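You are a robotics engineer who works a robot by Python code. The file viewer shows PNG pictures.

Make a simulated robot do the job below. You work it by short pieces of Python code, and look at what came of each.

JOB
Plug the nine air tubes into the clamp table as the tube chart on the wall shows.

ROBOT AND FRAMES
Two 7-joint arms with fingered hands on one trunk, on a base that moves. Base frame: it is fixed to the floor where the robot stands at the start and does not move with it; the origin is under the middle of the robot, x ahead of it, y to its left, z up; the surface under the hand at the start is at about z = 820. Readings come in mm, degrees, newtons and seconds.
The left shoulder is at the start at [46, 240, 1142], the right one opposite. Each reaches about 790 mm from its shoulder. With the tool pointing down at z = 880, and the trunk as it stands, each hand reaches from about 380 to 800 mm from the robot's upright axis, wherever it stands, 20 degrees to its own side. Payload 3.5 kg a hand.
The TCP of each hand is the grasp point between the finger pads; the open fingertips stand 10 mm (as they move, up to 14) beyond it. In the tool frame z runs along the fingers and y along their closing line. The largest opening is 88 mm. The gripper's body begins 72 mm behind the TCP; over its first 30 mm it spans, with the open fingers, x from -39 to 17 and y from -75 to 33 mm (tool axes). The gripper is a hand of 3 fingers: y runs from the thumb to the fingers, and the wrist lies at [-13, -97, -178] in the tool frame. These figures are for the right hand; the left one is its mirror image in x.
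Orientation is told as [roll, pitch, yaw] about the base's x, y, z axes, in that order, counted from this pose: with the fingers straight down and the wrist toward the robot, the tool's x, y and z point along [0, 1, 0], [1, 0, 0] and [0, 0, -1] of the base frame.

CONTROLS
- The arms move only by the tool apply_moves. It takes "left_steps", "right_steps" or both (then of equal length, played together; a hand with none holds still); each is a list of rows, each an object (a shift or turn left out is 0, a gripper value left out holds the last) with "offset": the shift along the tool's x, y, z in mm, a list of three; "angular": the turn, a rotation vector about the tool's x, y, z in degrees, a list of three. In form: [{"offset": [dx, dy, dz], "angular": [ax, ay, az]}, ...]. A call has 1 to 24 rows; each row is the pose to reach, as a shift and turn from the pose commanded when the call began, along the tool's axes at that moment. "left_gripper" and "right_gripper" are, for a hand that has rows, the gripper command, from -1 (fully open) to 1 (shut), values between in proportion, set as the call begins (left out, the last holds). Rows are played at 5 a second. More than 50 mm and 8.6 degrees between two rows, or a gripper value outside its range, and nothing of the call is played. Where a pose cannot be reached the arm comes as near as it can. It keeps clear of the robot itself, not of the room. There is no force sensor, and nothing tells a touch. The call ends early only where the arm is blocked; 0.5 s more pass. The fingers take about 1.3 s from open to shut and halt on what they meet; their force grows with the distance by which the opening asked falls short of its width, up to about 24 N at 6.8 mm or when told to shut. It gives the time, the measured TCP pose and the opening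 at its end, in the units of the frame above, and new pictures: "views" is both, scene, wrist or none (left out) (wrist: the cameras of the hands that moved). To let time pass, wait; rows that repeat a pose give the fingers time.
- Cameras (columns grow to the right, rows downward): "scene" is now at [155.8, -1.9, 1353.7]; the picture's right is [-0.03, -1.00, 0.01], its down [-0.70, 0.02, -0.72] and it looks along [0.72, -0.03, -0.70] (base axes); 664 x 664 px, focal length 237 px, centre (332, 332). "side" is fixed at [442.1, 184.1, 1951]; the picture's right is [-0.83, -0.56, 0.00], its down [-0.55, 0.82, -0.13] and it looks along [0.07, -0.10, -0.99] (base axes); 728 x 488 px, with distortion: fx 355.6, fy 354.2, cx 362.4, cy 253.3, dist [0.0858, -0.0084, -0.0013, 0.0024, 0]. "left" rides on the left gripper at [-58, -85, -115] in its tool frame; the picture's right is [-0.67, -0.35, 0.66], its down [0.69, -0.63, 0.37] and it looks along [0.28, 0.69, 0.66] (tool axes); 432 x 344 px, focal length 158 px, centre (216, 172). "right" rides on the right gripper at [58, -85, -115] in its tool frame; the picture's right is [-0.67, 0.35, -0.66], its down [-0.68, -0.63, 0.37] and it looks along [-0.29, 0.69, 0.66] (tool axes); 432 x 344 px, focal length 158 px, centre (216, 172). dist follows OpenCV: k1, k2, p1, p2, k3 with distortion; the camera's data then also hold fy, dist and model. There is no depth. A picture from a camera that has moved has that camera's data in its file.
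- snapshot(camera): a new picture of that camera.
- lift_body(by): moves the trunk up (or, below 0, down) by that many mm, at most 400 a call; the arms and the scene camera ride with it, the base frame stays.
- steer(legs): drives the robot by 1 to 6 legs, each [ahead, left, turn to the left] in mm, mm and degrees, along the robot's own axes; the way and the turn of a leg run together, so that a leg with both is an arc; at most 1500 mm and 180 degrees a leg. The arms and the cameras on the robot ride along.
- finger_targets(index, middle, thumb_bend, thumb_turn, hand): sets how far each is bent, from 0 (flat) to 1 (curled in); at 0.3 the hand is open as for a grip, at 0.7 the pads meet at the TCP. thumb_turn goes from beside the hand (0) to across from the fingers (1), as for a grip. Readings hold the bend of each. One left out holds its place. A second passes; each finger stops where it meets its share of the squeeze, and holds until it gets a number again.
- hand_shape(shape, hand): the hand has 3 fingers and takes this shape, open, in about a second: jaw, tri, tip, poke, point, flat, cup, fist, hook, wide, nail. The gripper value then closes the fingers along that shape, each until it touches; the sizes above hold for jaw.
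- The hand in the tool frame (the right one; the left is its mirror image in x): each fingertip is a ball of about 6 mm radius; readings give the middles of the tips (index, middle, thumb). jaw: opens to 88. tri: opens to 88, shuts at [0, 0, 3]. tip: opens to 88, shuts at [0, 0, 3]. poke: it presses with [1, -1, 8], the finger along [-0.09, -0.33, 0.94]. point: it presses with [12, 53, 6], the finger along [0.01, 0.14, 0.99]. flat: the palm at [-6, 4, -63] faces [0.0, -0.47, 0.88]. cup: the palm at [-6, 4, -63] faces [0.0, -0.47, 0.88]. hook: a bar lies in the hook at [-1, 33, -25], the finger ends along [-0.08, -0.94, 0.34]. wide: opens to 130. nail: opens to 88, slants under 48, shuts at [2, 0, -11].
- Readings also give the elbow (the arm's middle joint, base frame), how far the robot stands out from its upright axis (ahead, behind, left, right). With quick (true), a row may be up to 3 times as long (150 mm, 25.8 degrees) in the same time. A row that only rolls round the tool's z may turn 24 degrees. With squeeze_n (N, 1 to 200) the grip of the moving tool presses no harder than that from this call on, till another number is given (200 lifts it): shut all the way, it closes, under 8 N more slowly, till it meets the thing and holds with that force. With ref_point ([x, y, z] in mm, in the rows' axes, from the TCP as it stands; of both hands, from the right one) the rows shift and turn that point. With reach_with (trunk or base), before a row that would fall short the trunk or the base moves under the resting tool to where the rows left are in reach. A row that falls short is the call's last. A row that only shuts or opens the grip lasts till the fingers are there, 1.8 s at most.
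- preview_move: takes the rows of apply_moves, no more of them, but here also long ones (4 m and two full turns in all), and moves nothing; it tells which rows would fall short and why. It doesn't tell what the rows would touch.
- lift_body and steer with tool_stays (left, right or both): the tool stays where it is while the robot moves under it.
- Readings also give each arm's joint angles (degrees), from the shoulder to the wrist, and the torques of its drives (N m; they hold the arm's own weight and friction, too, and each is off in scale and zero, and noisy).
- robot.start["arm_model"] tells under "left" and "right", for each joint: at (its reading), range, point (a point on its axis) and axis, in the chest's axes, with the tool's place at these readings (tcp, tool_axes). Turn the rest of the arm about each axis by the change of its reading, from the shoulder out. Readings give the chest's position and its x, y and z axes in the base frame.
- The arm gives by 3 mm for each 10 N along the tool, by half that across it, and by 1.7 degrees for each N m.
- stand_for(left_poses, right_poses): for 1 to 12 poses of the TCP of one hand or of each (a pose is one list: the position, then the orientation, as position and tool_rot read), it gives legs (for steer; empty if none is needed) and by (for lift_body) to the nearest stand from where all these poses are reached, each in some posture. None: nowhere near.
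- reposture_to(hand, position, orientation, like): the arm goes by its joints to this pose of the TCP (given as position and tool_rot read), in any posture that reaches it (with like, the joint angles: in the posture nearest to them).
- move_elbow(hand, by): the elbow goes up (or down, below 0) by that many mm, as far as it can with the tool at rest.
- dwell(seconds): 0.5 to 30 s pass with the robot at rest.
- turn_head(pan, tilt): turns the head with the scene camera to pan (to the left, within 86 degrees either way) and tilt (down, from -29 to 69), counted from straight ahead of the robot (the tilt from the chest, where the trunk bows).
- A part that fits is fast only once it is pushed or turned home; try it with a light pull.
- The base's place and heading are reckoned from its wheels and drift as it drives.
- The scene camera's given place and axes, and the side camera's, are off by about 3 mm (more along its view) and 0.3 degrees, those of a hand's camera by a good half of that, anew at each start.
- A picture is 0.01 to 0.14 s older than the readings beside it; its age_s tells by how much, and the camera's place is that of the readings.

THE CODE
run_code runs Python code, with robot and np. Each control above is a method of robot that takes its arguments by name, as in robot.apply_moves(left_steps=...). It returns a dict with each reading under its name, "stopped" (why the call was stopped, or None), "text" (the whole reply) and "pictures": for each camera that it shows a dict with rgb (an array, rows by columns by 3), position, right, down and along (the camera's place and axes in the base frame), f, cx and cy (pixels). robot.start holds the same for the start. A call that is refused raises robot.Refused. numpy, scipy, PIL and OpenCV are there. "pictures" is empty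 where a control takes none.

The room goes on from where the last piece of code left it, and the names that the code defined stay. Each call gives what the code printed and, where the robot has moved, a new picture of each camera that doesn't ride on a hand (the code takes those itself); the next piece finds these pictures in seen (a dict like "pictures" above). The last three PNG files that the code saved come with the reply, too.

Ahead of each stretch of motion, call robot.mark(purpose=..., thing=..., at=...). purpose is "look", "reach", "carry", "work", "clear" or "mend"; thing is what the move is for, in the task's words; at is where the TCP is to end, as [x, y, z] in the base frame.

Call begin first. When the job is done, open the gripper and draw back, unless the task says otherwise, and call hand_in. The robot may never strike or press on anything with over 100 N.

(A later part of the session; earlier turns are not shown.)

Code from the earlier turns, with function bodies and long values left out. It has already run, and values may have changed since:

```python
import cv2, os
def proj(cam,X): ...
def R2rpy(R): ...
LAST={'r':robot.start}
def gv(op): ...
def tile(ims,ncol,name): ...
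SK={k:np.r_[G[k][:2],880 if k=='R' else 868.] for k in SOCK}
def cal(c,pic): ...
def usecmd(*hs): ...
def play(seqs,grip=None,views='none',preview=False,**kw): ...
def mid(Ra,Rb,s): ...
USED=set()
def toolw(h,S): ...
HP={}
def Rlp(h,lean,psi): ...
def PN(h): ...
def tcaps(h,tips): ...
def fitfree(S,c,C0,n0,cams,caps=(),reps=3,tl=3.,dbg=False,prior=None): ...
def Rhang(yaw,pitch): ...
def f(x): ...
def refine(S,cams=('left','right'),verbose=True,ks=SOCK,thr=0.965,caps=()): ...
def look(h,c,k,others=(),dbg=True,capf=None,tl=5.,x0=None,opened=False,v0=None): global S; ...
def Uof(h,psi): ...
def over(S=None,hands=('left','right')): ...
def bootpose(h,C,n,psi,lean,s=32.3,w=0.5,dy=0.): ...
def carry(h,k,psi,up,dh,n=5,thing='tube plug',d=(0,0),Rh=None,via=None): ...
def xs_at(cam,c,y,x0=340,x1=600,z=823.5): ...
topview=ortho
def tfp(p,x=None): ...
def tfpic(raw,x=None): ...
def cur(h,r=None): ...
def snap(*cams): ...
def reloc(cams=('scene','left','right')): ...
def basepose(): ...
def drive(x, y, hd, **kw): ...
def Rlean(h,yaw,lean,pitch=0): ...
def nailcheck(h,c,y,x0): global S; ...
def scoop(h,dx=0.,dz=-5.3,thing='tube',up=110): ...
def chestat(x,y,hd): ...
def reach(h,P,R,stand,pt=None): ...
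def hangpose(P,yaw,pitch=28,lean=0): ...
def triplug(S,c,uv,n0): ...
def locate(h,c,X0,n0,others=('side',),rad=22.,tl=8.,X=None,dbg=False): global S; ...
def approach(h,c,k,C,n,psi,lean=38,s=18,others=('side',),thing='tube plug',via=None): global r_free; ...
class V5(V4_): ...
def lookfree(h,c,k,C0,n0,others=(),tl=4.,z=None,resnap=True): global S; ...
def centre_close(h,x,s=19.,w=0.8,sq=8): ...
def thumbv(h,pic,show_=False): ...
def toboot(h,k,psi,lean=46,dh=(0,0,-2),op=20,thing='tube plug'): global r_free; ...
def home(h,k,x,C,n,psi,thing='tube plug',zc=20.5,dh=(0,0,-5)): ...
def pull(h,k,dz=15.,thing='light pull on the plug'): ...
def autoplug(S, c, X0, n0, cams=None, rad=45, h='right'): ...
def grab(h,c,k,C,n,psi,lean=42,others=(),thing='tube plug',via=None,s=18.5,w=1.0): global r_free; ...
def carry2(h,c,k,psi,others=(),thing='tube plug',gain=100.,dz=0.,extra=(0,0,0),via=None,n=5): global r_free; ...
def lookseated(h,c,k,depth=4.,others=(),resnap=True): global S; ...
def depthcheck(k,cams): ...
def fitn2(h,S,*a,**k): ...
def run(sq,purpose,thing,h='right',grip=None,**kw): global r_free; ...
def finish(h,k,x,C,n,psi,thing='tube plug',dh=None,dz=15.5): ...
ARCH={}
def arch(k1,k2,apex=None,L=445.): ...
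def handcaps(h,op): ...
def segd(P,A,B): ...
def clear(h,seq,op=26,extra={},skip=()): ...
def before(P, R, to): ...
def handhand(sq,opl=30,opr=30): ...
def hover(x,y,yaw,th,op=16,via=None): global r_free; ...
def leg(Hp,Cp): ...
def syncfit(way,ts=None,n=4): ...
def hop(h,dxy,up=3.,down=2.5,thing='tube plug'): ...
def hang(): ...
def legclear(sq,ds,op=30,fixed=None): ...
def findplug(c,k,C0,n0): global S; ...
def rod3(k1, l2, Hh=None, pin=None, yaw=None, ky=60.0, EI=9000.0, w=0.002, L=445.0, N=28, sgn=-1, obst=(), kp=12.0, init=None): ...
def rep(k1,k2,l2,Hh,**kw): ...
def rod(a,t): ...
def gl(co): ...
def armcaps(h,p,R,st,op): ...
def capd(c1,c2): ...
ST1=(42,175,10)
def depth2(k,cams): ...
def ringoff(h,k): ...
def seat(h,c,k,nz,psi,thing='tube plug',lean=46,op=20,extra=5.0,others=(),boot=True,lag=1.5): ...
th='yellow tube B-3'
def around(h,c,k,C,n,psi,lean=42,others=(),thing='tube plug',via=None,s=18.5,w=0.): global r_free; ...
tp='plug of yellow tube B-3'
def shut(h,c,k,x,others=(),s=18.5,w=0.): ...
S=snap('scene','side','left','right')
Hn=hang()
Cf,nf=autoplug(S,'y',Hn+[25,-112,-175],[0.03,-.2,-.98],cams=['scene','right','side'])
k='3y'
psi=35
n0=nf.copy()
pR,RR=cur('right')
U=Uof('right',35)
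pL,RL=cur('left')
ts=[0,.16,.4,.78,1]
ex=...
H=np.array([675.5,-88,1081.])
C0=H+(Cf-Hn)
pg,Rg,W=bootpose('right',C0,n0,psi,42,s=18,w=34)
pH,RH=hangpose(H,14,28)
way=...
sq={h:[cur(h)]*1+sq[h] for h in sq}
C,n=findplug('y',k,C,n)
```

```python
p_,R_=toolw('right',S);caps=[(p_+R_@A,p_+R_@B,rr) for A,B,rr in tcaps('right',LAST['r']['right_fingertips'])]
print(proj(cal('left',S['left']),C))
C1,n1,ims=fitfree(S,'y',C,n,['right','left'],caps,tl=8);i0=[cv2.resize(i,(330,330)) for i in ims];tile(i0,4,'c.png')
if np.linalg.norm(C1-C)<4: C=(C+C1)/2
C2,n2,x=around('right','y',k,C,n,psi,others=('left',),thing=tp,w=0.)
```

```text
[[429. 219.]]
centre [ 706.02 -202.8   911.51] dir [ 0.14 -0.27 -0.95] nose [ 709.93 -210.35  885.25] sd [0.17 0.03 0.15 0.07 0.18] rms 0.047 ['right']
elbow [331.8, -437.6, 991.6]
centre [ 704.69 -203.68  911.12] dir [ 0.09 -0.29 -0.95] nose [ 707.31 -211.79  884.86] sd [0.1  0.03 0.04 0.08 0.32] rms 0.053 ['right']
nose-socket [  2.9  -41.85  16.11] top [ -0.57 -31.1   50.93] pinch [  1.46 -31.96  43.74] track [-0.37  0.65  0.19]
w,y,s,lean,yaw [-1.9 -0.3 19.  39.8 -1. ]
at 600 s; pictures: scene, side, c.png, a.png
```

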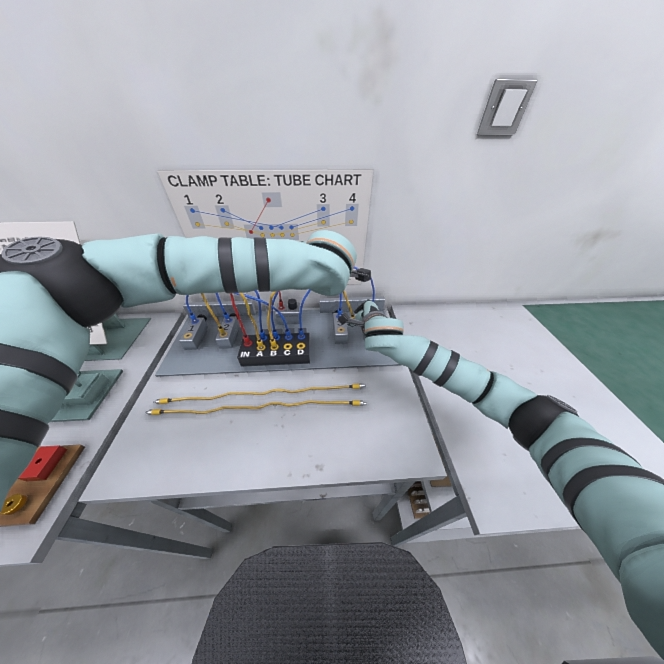

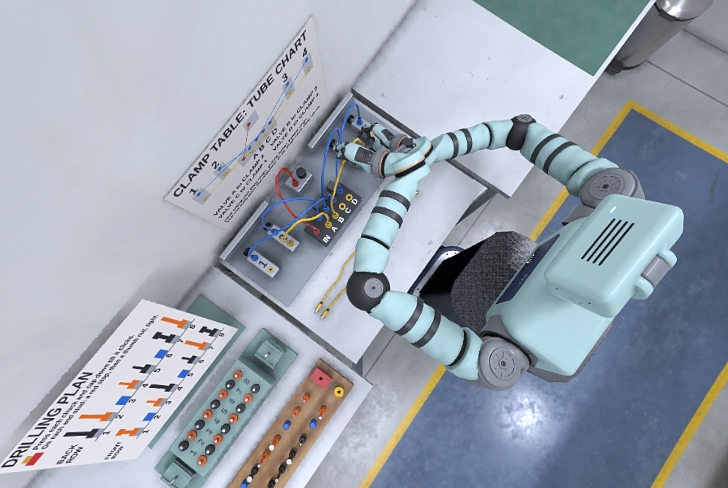

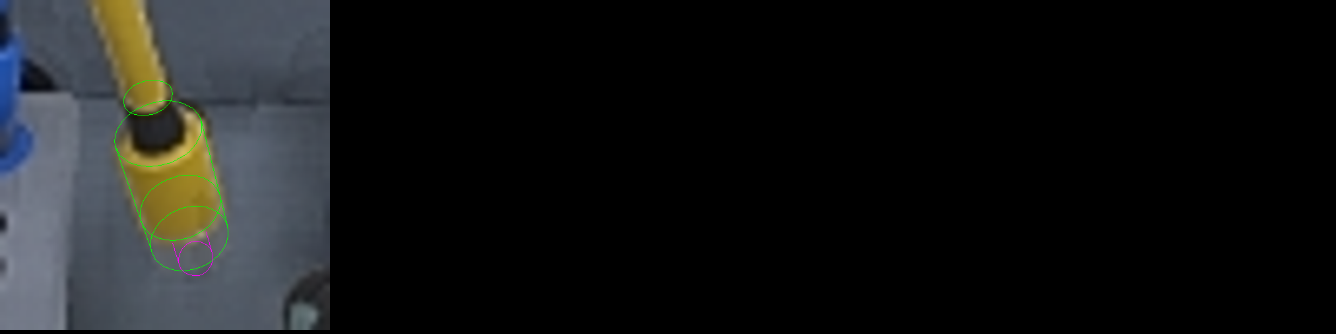

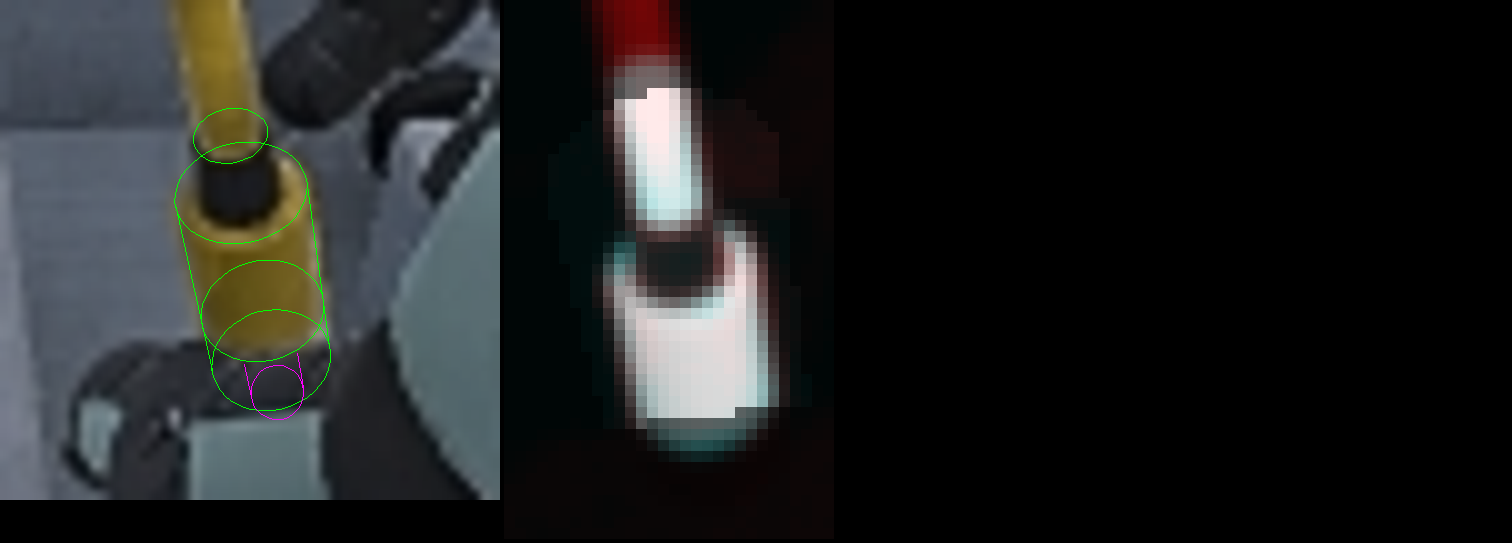

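```python
nz=shut('right','y',k,x,others=())
```

```text
closed 601.3 11.5 24.7 [[0.4, 14.3, 2.8], [-6.9, -2.5, -40.4], [0.7, -10.4, 3.4]]
right rings ['3y'] chart 10 e [-0.84  0.49  1.41 -0.   -0.14  0.02] rms 0.03
track [-0.51 -0.03 -0.55] rot err [ 0.17 -0.38 -0.05] thumb v 209.47
right w,y,s,lean,yaw [-0.7   1.1  15.34 38.16 -0.26] sd [0.06 0.05 0.17 0.32 0.4 ] rms 0.064 [] | nose [ 707.17 -213.43  887.8 ] tilt [  5.13 -18.48]
nose - socket [  2.76 -43.49  19.05] top [ -0.51 -31.69  53.54]
at 601 s; pictures: scene, side, a.png
```

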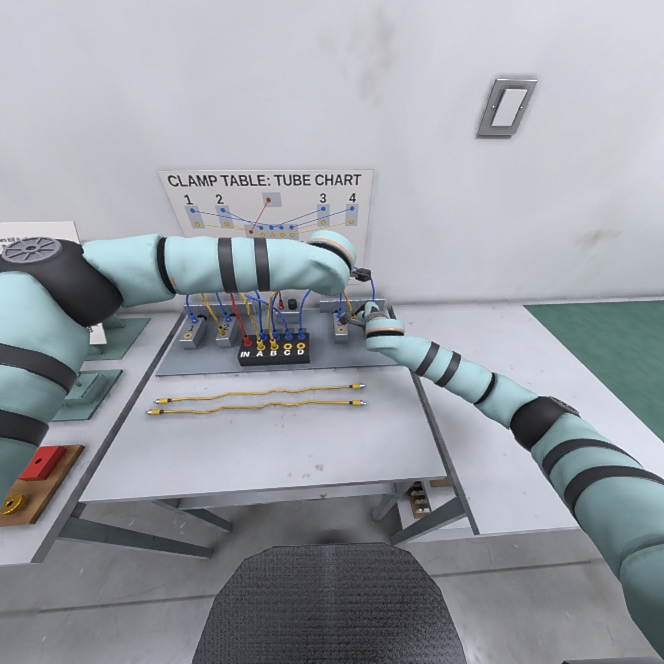

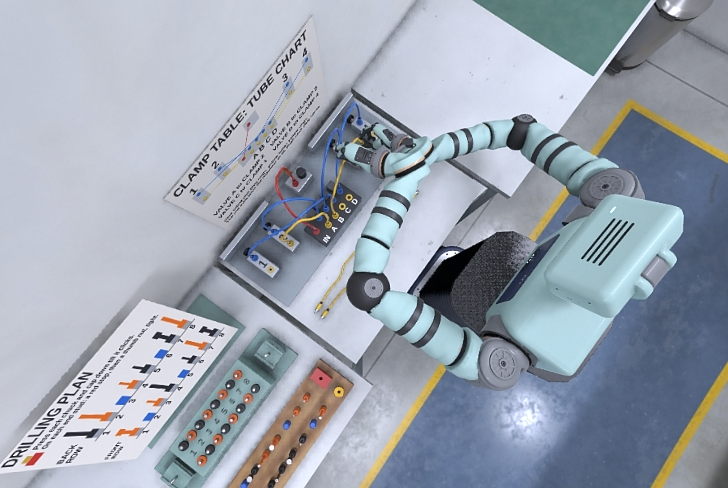

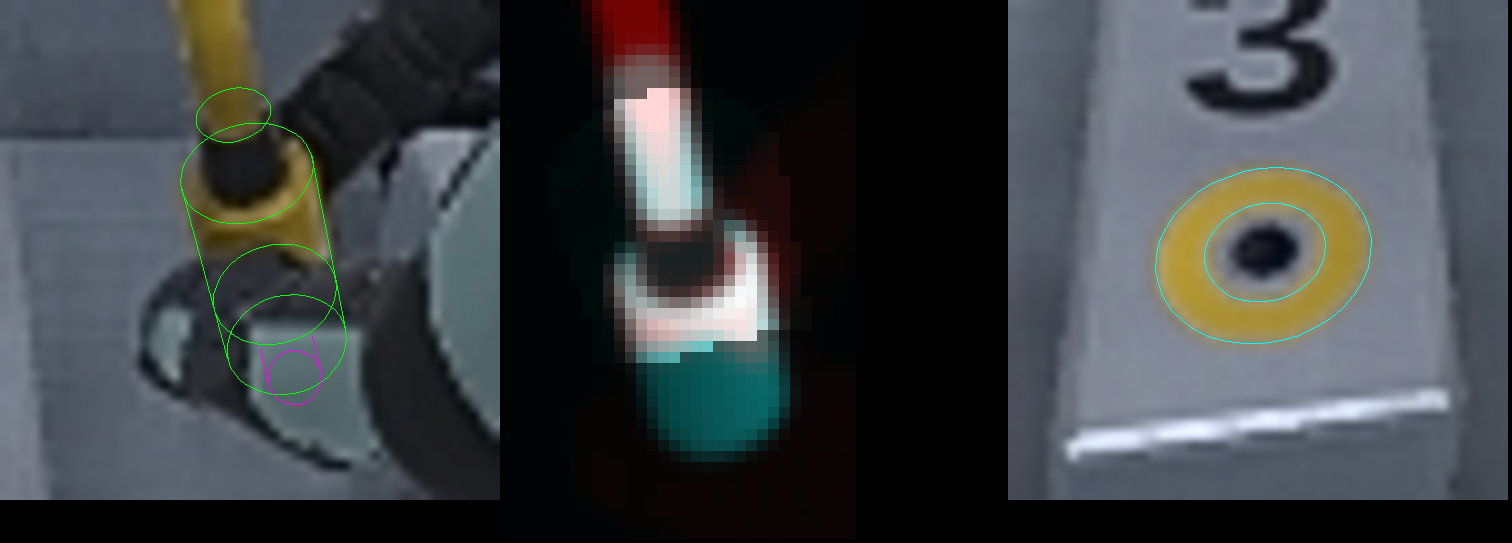

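```python
r_=robot.snapshot(camera='right');print({k_:v for k_,v in r_.items() if k_ in('right_fingertips','right_opening','right_bend','time_s')})
nz=look('right','y',k,x0=HP['right']['x'],tl=8.)
```

```text
{}
right rings ['3y'] chart 10 e [-0.83  0.5   1.4  -0.   -0.14  0.02] rms 0.03
track [-0.5  -0.02 -0.55] rot err [ 0.17 -0.39 -0.05] thumb v 209.51
right w,y,s,lean,yaw [-0.67  1.06 15.49 37.97 -0.75] sd [0.06 0.05 0.16 0.28 0.35] rms 0.063 [] | nose [ 706.95 -213.38  887.6 ] tilt [  4.63 -18.35]
nose - socket [  2.55 -43.44  18.85] top [ -0.41 -31.72  53.4 ]
at 601 s; pictures: a.png
```

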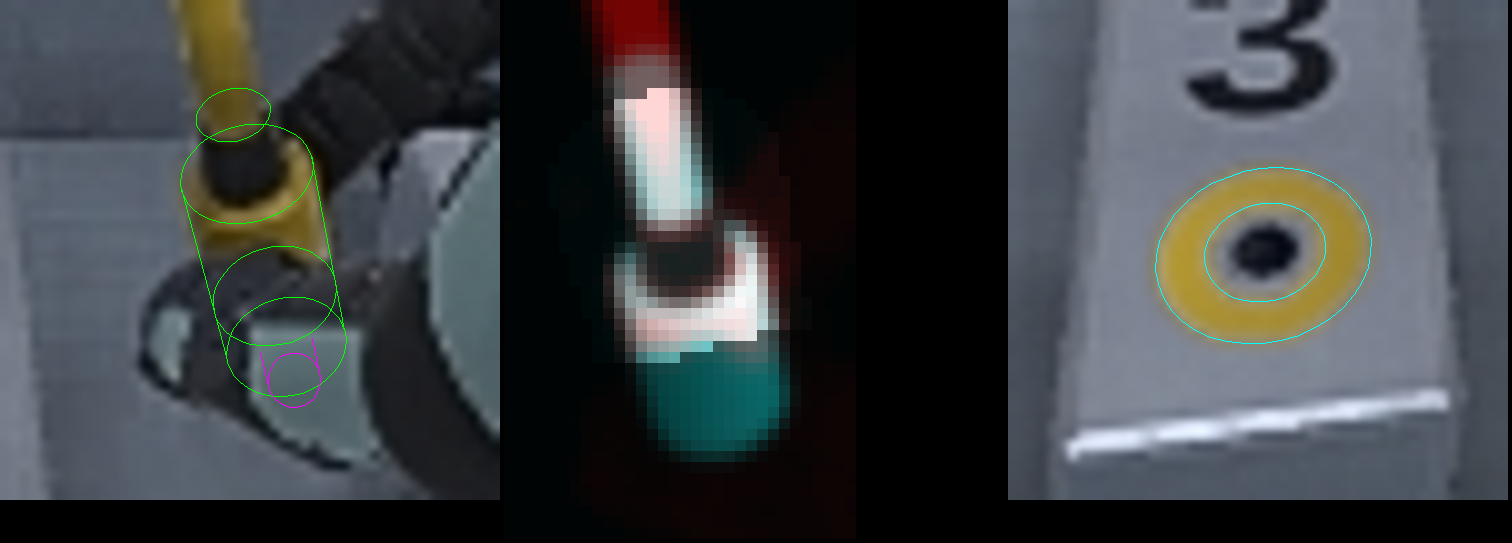

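```python
r=carry('right',k,psi,3.,np.array([-1.,-2.,0.]),thing=tp,n=6);r_free=r
nz=look('right','y',k,x0=HP['right']['x'],tl=8.)
```

```text
t 602.9 stopped None chest [64.7, -79.2, 1142.9]
left [679.9, -85.7, 1071.3] [-0.3, -27.9, 14.3] open 0.6 tips [[-3.4, 5.5, -9.8], [6.7, -1.8, -49.2], [-1.7, -10.8, -11.0]] elb [433.0, 164.3, 1215.1] q [105.8, 34.1, -82.5, 90.3, 72.9, -111.4, 134.9]
right [702.9, -170.1, 899.2] [52.5, -0.9, -34.4] open 12.3 tips [[-0.5, 14.3, 3.3], [-7.6, -2.6, -49.0], [-0.1, -8.4, 1.4]] elb [327.8, -435.1, 975.6] q [54.6, 31.7, -45.5, 87.9, 27.2, -59.5, 130.5]
gap 22.8
right rings [] chart 15 e [ 0.11 -0.05 -0.39  0.02 -0.17  0.04] rms 0.09
track [0.03 0.13 0.37] rot err [ 0.24 -0.54 -0.14] thumb v 209.1
right w,y,s,lean,yaw [-1.25  1.51 15.81 36.07 -1.45] sd [0.06 0.05 0.13 0.28 0.37] rms 0.065 [] | nose [ 704.24 -170.94  872.15] tilt [-1.11 -0.92]
nose - socket [-0.17 -1.    3.4 ] top [ 0.54 -0.41 39.99]
at 603 s; pictures: scene, side, a.png
```

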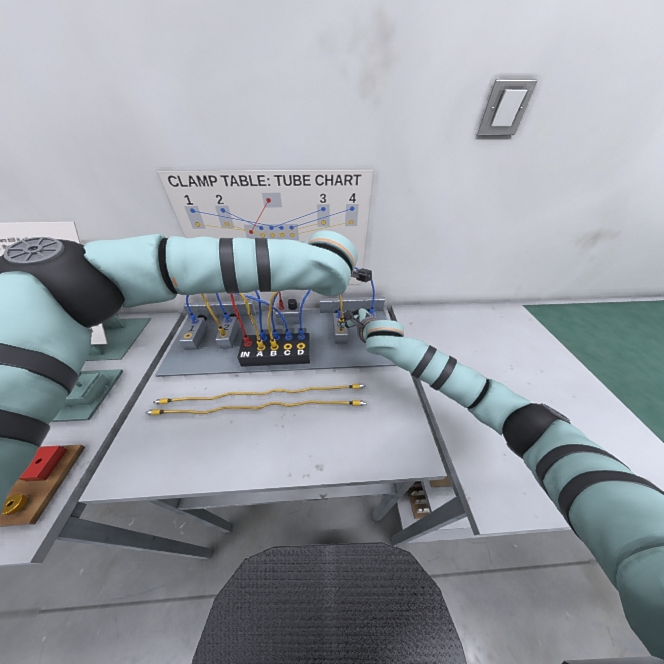

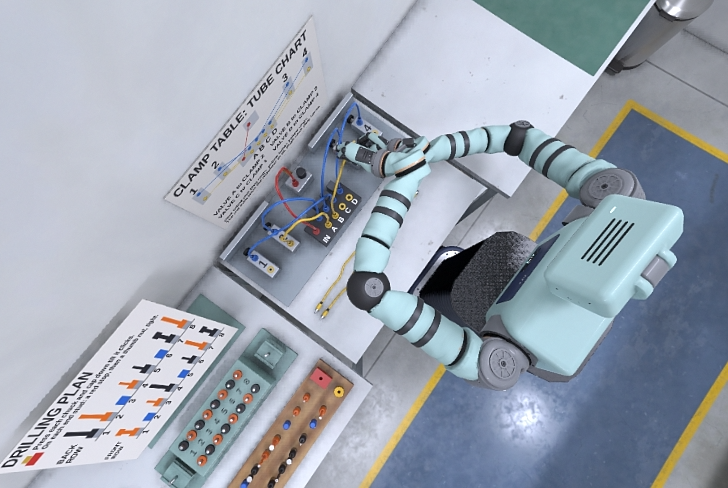

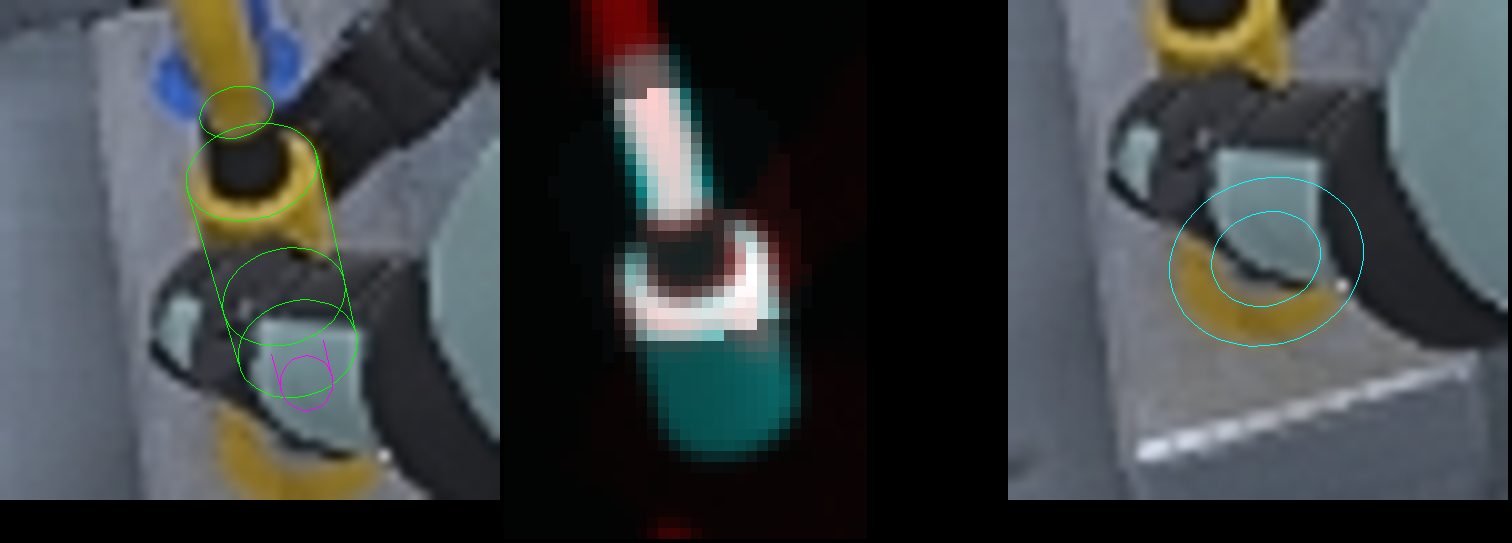

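```python
ringoff('right',k)
ok=seat('right','y',k,nz,psi,thing=tp)
if ok: C,n,x=lookseated('right','y',k)
```

```text
ring 3y [None, None, None]
t 604.1 F [-0.8 -0.3  4.9] gap 19.7
right rings [] chart 14 e [-0.17  0.62  0.27 -0.01 -0.05  0.07] rms 0.03
track [-0.91  0.03  1.83] rot err [ 0.24 -0.55 -0.17] thumb v 208.21
right w,y,s,lean,yaw [-0.08  2.41 15.56 34.05 -1.1 ] sd [0.06 0.04 0.12 0.27 0.3 ] rms 0.057 [] | nose [ 704.49 -170.42  865.48] tilt [-1.97 -2.79]
nose - socket [ 0.08 -0.49 -3.26] top [ 1.34  1.29 33.27]
start tilt 0.0
centre [ 704.97 -170.    892.13] dir [-0.02  0.01 -1.  ] nose [ 704.39 -169.85  864.54] sd [0.09 0.03 0.15 0.09 0.19] rms 0.061 ['right']
nose-socket [-0.   0.1 -4.2] boot [ 0.9 -0.1 38.4] pinch [-1.3 -0.7 38.7] track [-1.  -0.3 -0.4]
w,y,s,lean,yaw [ 1.8  1.5 32.5 45.4 -1.2]
at 606 s; pictures: scene, side, a.png
```

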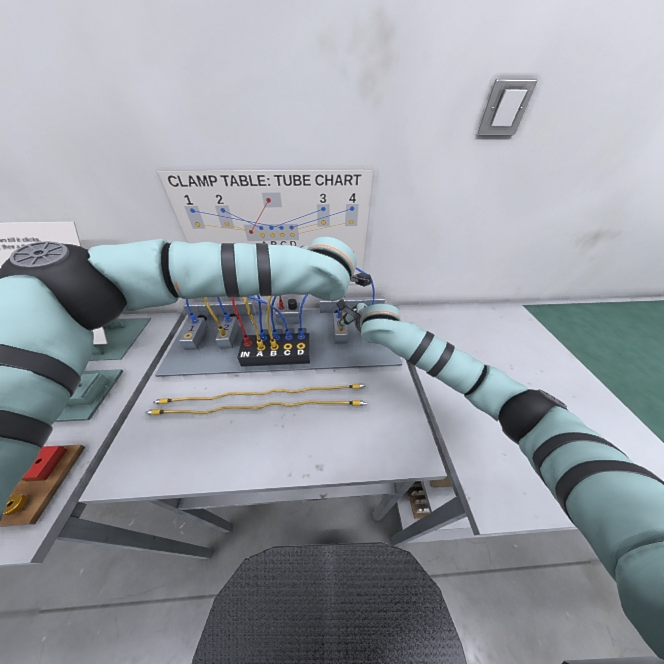

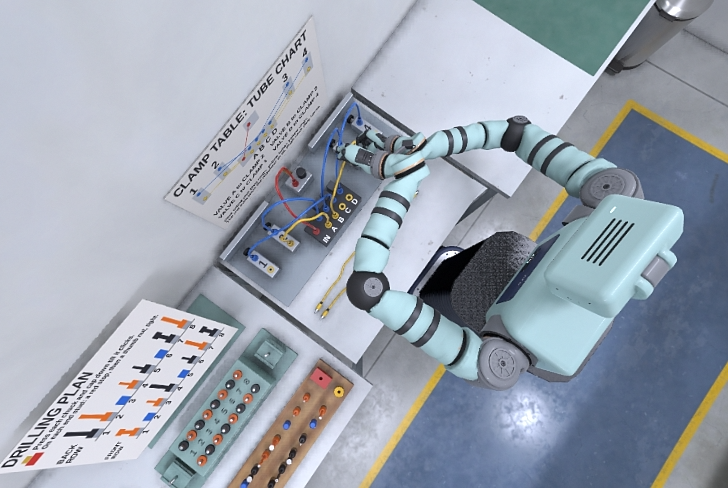

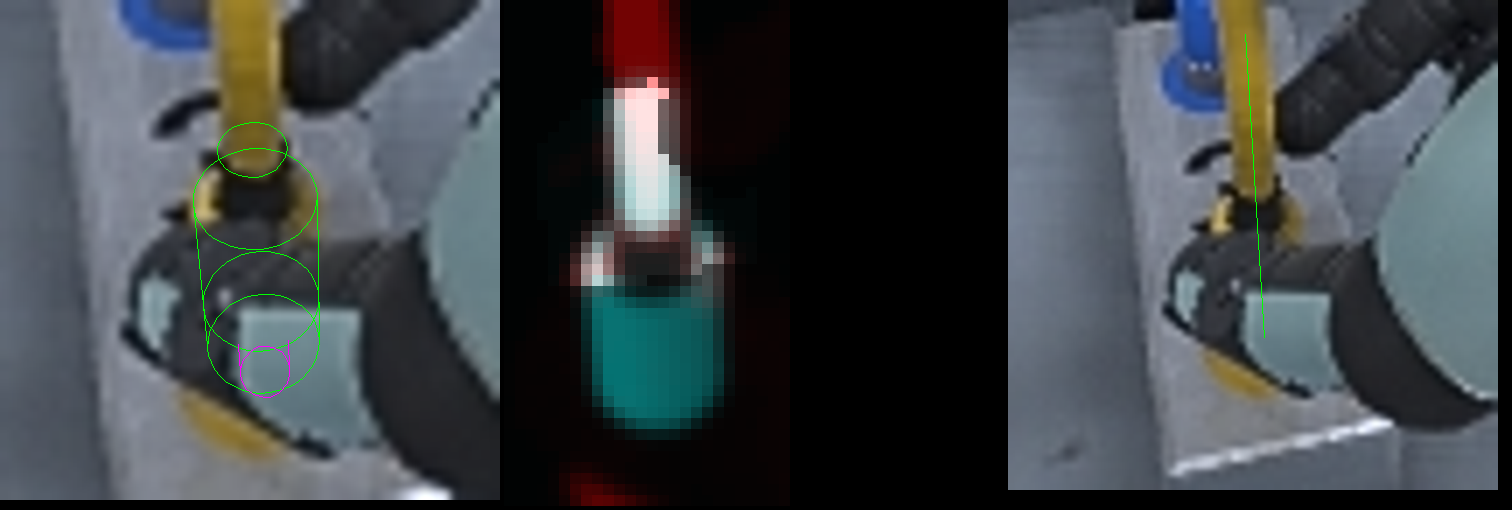

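```python
ok=finish('right',k,x,C,n,psi,thing=tp)
print(ok)
```

```text
closed 607.1 0.1 15.2 [[1.1, 7.3, 4.8], [-7.8, -3.1, -43.6], [0.9, -7.7, 2.4]]
t 609.4 None pos [702.6, -169.7, 900.0] cmd [ 704.  -171.7  891.8] F [ 0.2  1.8 19.3] gap 14.1 [[2.5, 7.5, 4.2], [-8.6, -1.7, -48.6], [1.3, -6.5, 3.2]]
pinch [-0.9  0.2 29.7] thumb v 205.8 F [ 0.1  1.8 19.3] gap 14.1
t 610.7 None pos [703.1, -170.0, 903.9] cmd [ 703.8 -171.9  907.3] F [-0.4  1.  -7.5] gap 13.4 [[-0.1, 6.5, 4.0], [-8.6, -1.7, -48.6], [-0.6, -6.8, 2.3]]
pinch [-0.   0.5 33.7] thumb v 205.9 F [-0.4  1.  -7.4] gap 13.4
True
at 611 s; pictures: scene, side, a.png
```

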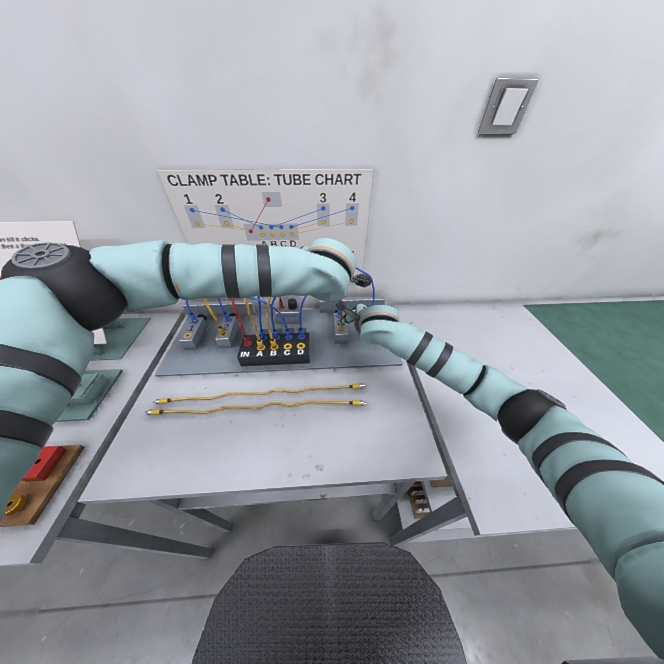

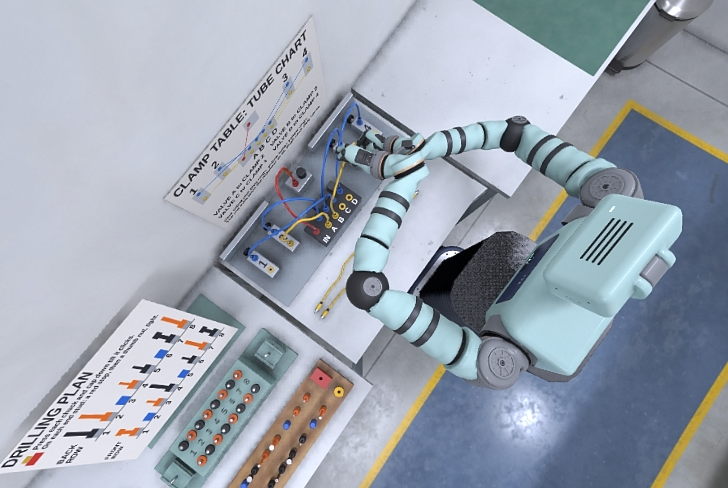

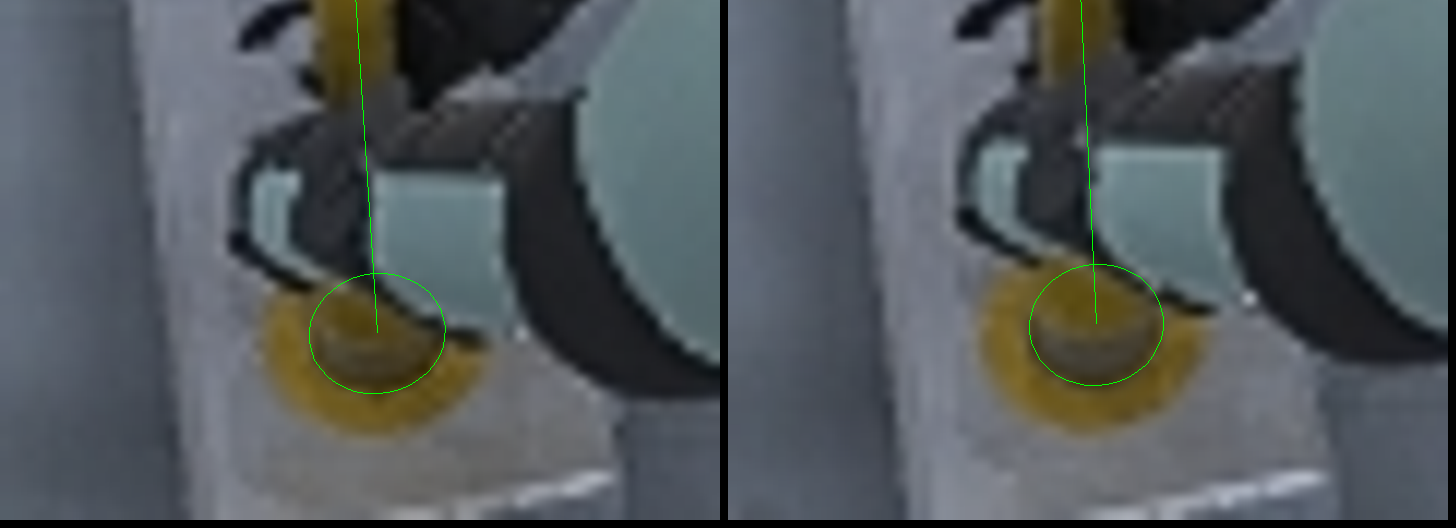

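```python
USED.add('3y')
S=snap('scene','side','left','right');refine(S,['scene'],verbose=False)
cam=cal('scene',S['scene'])
for y in (140,125,115,108,102,95,88,80,60,45,36,28,15): print(y,xs_at(cam,'y',y,470,580),xs_at(cal('side',S['side']),'y',y,470,580))
tile([topview(cam,420,620,-260,340)],1,'a.png')
ARCH['By']=arch('By','3y');print(ARCH['By'][24])
usecmd('left','right')
pL,RL=cur('left');pR,RR=cur('right');U=Uof('right',35)
PLa=hangpose((505,135,1000),8,8);PRa=(np.array([500,-190,1000.]),Rlp('right',42,35))
print(reach('left',PLa[0],PLa[1],ST1,pt=np.zeros(3)),reach('right',*PRa,ST1,pt=np.zeros(3)))
pLb,RLb=before(*PLa,ST1);pRb,RRb=before(*PRa,ST1);print(pLb,R2rpy(RLb),pRb,R2rpy(RRb))
zL=RL[:,2]
way={'left':[(pL-30*zL+[0,0,2],RL),(np.array([590,-130,1105.]),mid(RL,RLb,.35)),(pLb,RLb)],
     'right':[(pR-24*U+[0,0,10],RR),(np.array([590,-320,960.]),mid(RR,RRb,.4)),(pRb,RRb)]}
ts=[0,.2,.52,1]
sq=syncfit(way,ts,8);sq={h:[cur(h)]*2+sq[h] for h in sq};print(len(sq['left']))
print(play(sq,preview=True)['text'][:300])
clear('left',sq['left'],36);clear('right',sq['right'],26);handhand(sq,36,26)
```

```text
140 [507.3, 544.2] [544.1]
125 [507.4, 546.2] [546.0]
115 [505.9, 545.2] [545.1]
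108 [505.3, 544.4] [544.1]
102 [504.9, 543.9] [543.5]
95 [504.7, 543.4] [543.1]
88 [504.3, 543.0] [542.5]
80 [503.3, 542.3] [542.4]
60 [500.2, 538.8] []
45 [502.6, 538.4] []
36 [505.6, 540.5] []
28 [507.6, 542.9] []
15 [508.2, 545.0] []
[ 678.7  -75.  1078.7]
(5.8, 414, 1) (0.0, 293, 12)
[ 491.8 -226.   989. ] [ 0.  -8.  -5.9] [ 406.3 -541.6 1000. ] [ 48.    0.  -48.9]
17
every row is in reach
left fingertips at the last pose, as now bent (base frame): [[495.0, -229.0, 1000.0], [484.0, -218.0, 1037.0], [480.0, -226.0, 999.0]]
right fingertips at the last pose, as now bent (base frame): [[412.0, -543.0, 995.0], [372.0, -566.0, 1024.0], [402.0, -534.0, 995.0]]
left clearance (mm,row,part) {'R': (116.6, 0.3, 3), 'Ab': (144.0, 0.3, 2), 'Ay': (139.5, 0.3, 0), 'Bb': (13.8, 0.3, 2), 'Cb': (108.6, 0.3, 0), 'Db': (23.5, 0.3, 2), 'By': (8.7, 3.7, 2)}
right clearance (mm,row,part) {'R': (197.4, 0.3, 0), 'Ab': (204.4, 0.3, 0), 'Ay': (187.9, 0.3, 9), 'Bb': (33.3, 0.3, 2), 'Cb': (132.5, 0.3, 0), 'Db': (53.8, 5.3, 4), 'By': (8.8, 0.3, 0)}
hand-hand (40.8, 0, 1, 9)
at 611 s; pictures: scene, side, a.png
```

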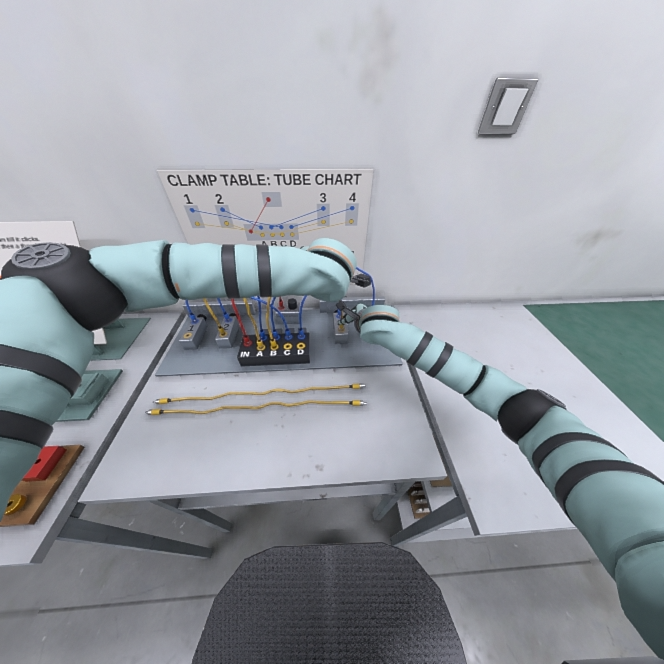

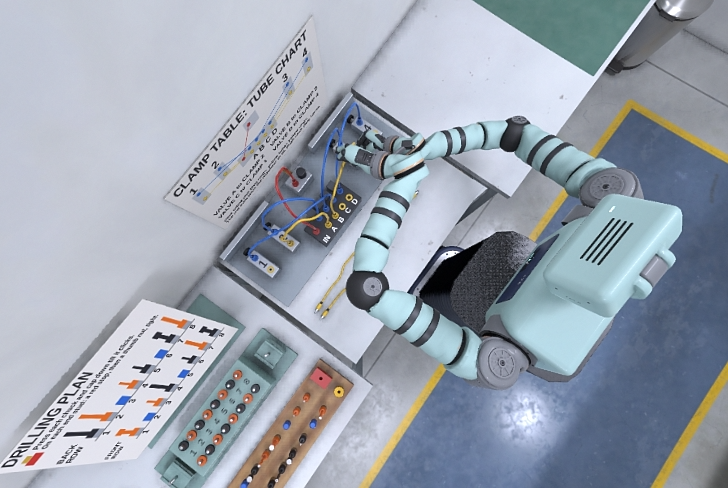

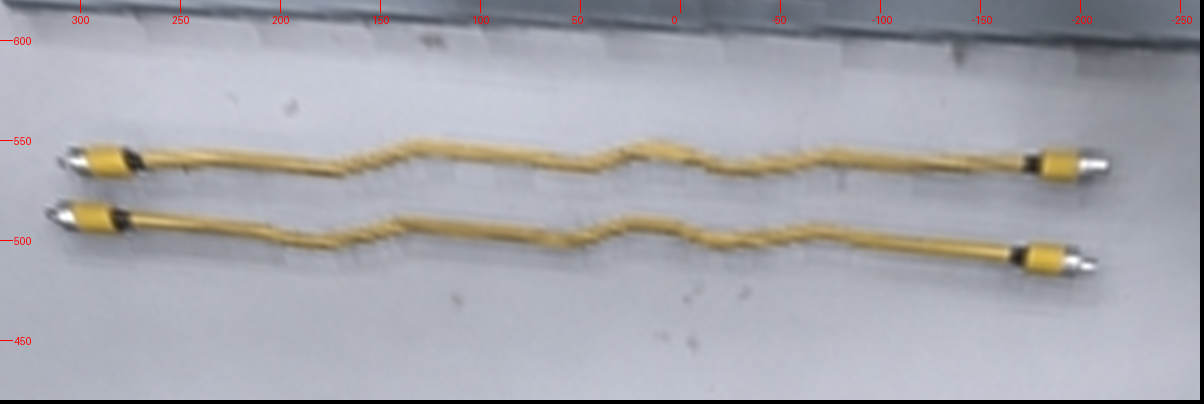

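```python
for P,yaw,pt in [((544,104,828),-4.5,0),((505,110,828),-4,0),((544,104,900),-4.5,0),((545,104,960),-2,2),((548,100,1050),0,8),((552,95,1120),2,15),((570,90,1165),4,24),((630,86,1165),4,30),((650,86,1165),4,30),((675,190,1033),-20,17)]:
    print(P,reach('left',P,Rhang(yaw,pt),ST1,pt=PN('left')))
for k_,ps in (('Cy',35),('Cy',45),('1y',60),('1y',50)):
    print(k_,ps,[reach('right',SK[k_]+[0,0,z],Rlp('right',l,ps),ST1) for z,l in((30,46),(45,35),(45,55))])
print({k_:(v[len(v)//2].round(0).tolist()) for k_,v in ARCH.items()})
print(ARCH['Ay'][::3].round(0).tolist())
```

```text
(544, 104, 828) (0.0, 488, 24)
(505, 110, 828) (0.0, 458, 22)
(544, 104, 900) (0.0, 469, 29)
(545, 104, 960) (0.0, 460, 31)
(548, 100, 1050) (0.0, 456, 20)
(552, 95, 1120) (0.0, 462, 6)
(570, 90, 1165) (0.0, 472, 11)
(630, 86, 1165) (0.0, 504, 22)
(650, 86, 1165) (0.0, 519, 23)
(675, 190, 1033) (0.0, 484, 46)
Cy 35 [(0.0, 382, 33), (0.0, 377, 32), (0.0, 382, 33)]
Cy 45 [(0.0, 375, 31), (0.0, 366, 29), (0.0, 378, 32)]
1y 60 [(0.0, 548, 6), (0.0, 532, 6), (0.0, 559, 6)]
1y 50 [(0.0, 531, 11), (0.0, 515, 11), (0.0, 542, 11)]
{'R': [743.0, 38.0, 1091.0], 'Ab': [735.0, 105.0, 1080.0], 'Ay': [677.0, 116.0, 1082.0], 'Bb': [721.0, -71.0, 1071.0], 'Cb': [706.0, 125.0, 1035.0], 'Db': [724.0, -163.0, 1065.0], 'By': [679.0, -75.0, 1079.0]}
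[[654.0, 56.0, 869.0], [654.0, 56.0, 896.0], [650.0, 53.0, 938.0], [646.0, 54.0, 981.0], [644.0, 56.0, 1016.0], [648.0, 60.0, 1044.0], [655.0, 78.0, 1063.0], [668.0, 101.0, 1078.0], [680.0, 124.0, 1082.0], [688.0, 146.0, 1070.0], [696.0, 163.0, 1044.0], [706.0, 173.0, 1011.0], [714.0, 176.0, 973.0], [717.0, 173.0, 933.0], [716.0, 170.0, 896.0], [716.0, 170.0, 869.0]]
at 611 s; pictures: none, as the robot has not moved
```

```python
usecmd('left','right')
PLa=hangpose((538,125,975),0,4);PRa=(np.array([500,-190,1000.]),Rlp('right',42,35))
pLb,RLb=before(*PLa,ST1);pRb,RRb=before(*PRa,ST1);print(pLb,R2rpy(RLb))
way={'left':[(pL-32*zL+[0,0,3],RL),(np.array([595,-135,1100.]),mid(RL,RLb,.35)),(pLb,RLb)],
     'right':[(pR-24*U+[0,0,10],RR),(np.array([590,-320,960.]),mid(RR,RRb,.4)),(pRb,RRb)]}
sq=syncfit(way,ts,8);sq={h:[cur(h)]*2+sq[h] for h in sq};print(len(sq['left']))
clear('left',sq['left'],36);hh=handhand(sq,36,26)
r=run(sq,'clear',th,h='left',grip={'right':gv(26),'left':gv(36)},squeeze_n=200)
S=snap('scene','side','left','right');refine(S,['left','right','scene'],verbose=False)
for k_ in('By','3y'): print(k_,depth2(k_,['scene','left'])[0],depth2(k_,['scene'])[0])
S=over(S)
```

```text
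[ 520.9 -243.9  963.9] [  0.   -4.  -13.9]
17
left clearance (mm,row,part) {'R': (116.6, 0.3, 3), 'Ab': (144.0, 0.3, 2), 'Ay': (139.5, 0.3, 0), 'Bb': (13.8, 0.3, 2), 'Cb': (108.6, 0.3, 0), 'Db': (23.5, 0.3, 2), 'By': (9.0, 3.3, 2)}
hand-hand (40.8, 0, 1, 9)
t 615.7 stopped None chest [62.6, -81.4, 1142.3]
left [521.8, -243.7, 964.1] [-0.2, -4.0, -13.7] open 35.1 tips [[-1.1, 24.3, -10.1], [7.6, -2.8, -40.0], [-1.4, -23.9, -11.5]] elb [432.3, 79.9, 1160.6] q [100.2, 16.6, -77.6, 91.9, 80.6, -100.2, 120.6]
right [404.5, -540.2, 998.4] [48.3, 0.1, -48.8] open 26.8 tips [[-0.7, 18.9, 2.9], [-6.7, -2.2, -39.9], [-0.5, -19.9, 3.3]] elb [-52.8, -593.9, 1127.5] q [-49.3, 73.1, 47.6, 132.1, 66.4, -38.0, 104.1]
left gap 48.2
centre [652.96  19.98 886.88] dir [ 0. -0. -1.] nose [652.96  19.98 859.28] sd [0.02 0.02 0.15 0.03 0.03] rms 0.071 ['scene', 'left']
centre [652.98  19.97 885.  ] dir [-0.  0. -1.] nose [652.98  19.97 857.4 ] sd [0.02 0.02 0.45 0.03 0.03] rms 0.071 ['scene']
By 18.1 16.2
not seen
not seen
3y 18.0 18.0
at 616 s; pictures: scene, side, b.png
```

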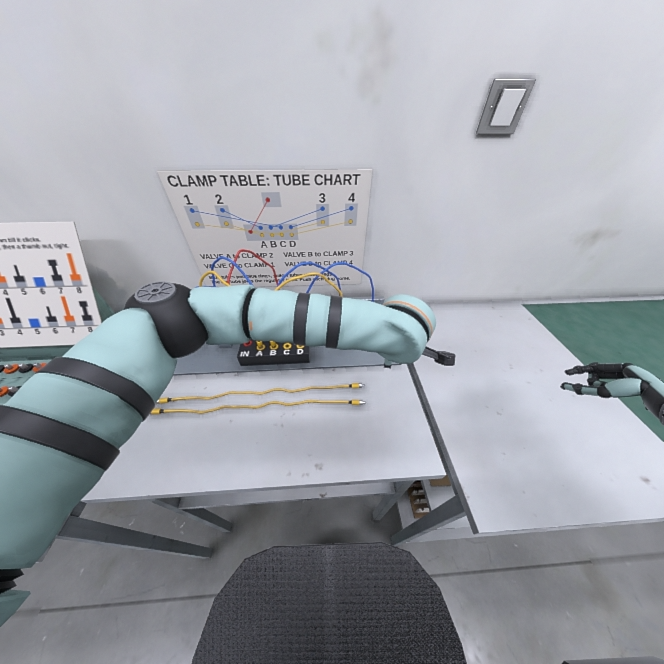

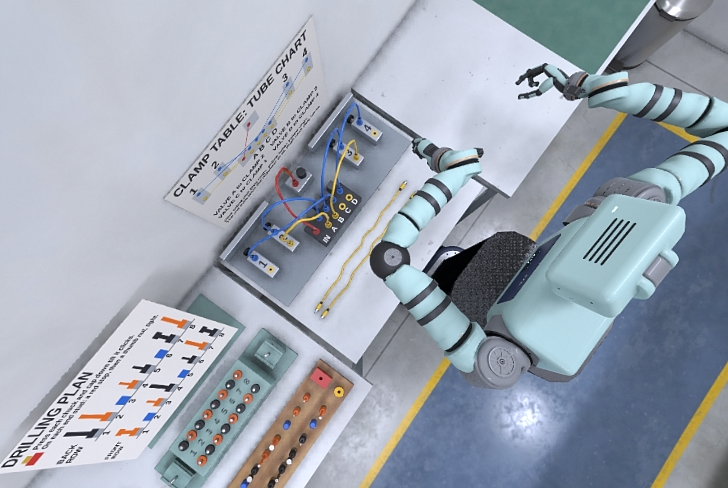

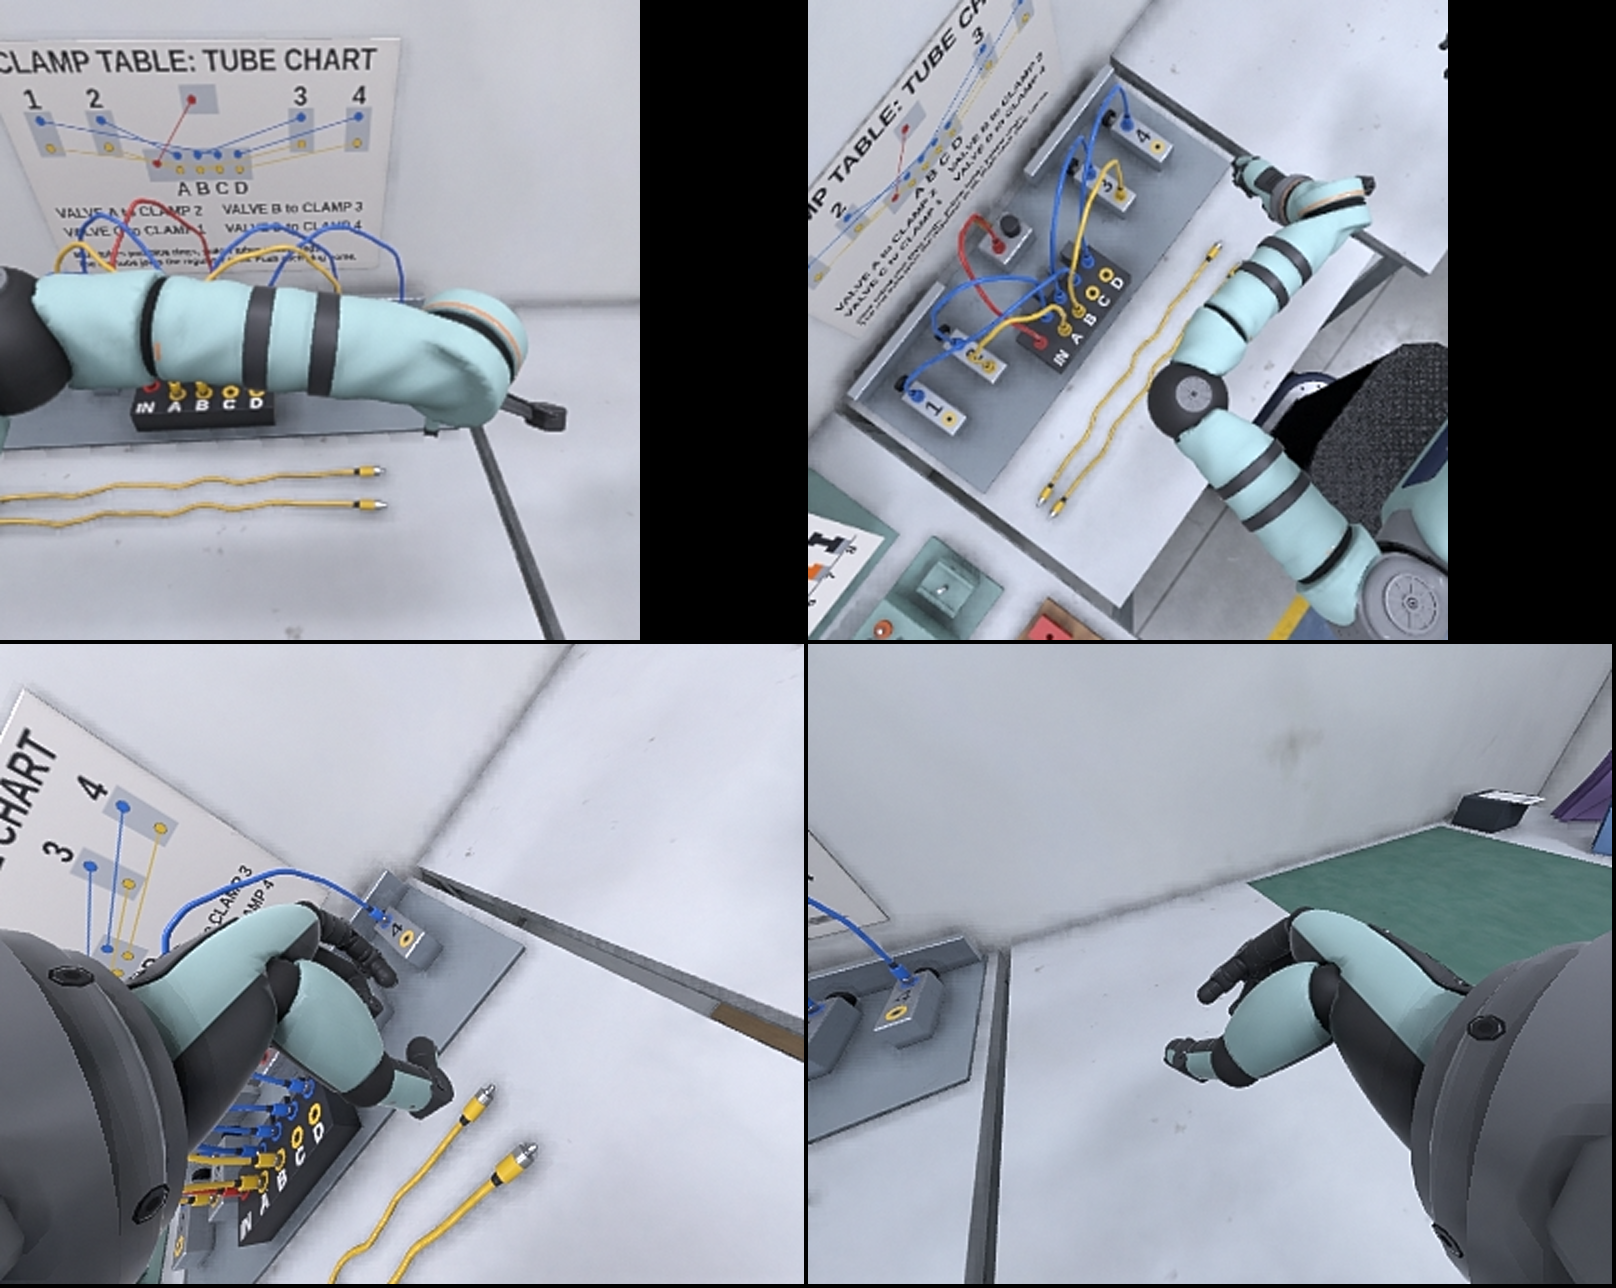

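```python
th='yellow tube C-1';tp='plug of yellow tube C-1'
robot.mark(purpose='reach',thing=th,at=[float(v) for v in PLa[0]])
r=drive(*ST1)
reloc()
print(basepose(),hang().round(1),cur('right')[0].round(1))
S=snap('scene','side','left','right');refine(S,['left','right','scene'])
for k_ in('By','3y'): print(k_,depth2(k_,['scene','right'])[0],depth2(k_,['left','right'])[0])
S=over(S)
```

```text
None 617.7 [30.6, 172.1, 10.1]
TF [ 1.8 -0.8 -0. ] {'scene': 1, 'left': 8, 'right': 15} rms px 0.23
(array([ 32.4, 171.3]), np.float64(10.098046216435632)) [537.7 121.4 975. ] [ 498.3 -194.4  996.5]
left rings ['Cy', 'Dy'] chart 6 e [-1.27  0.86  0.12 -0.05 -0.05 -0.08] rms 0.02
right rings ['4y', 'Cy', 'Dy'] chart 12 e [ 0.01  0.18  0.63  0.02  0.   -0.06] rms 0.06
scene rings ['4y'] chart 0 e [-0.13 -0.01 -0.13  0.01  0.03 -0.01] rms 0.0
centre [652.96  19.99 886.65] dir [ 0. -0. -1.] nose [652.96  19.98 859.05] sd [0.02 0.02 0.17 0.03 0.03] rms 0.066 ['right']
centre [652.97  20.01 886.37] dir [ 0. -0. -1.] nose [652.97  20.   858.77] sd [0.02 0.01 0.1  0.03 0.03] rms 0.062 ['left', 'right']
By 17.9 17.6
centre [ 704.4  -169.96  887.58] dir [ 0.  0. -1.] nose [ 704.4  -169.95  859.98] sd [0.02 0.02 0.19 0.03 0.03] rms 0.068 ['scene', 'right']
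centre [ 704.41 -169.96  887.09] dir [-0.  0. -1.] nose [ 704.41 -169.96  859.49] sd [0.02 0.02 0.27 0.03 0.03] rms 0.067 ['right']
3y 18.8 18.3
at 618 s; pictures: scene, side, b.png
```

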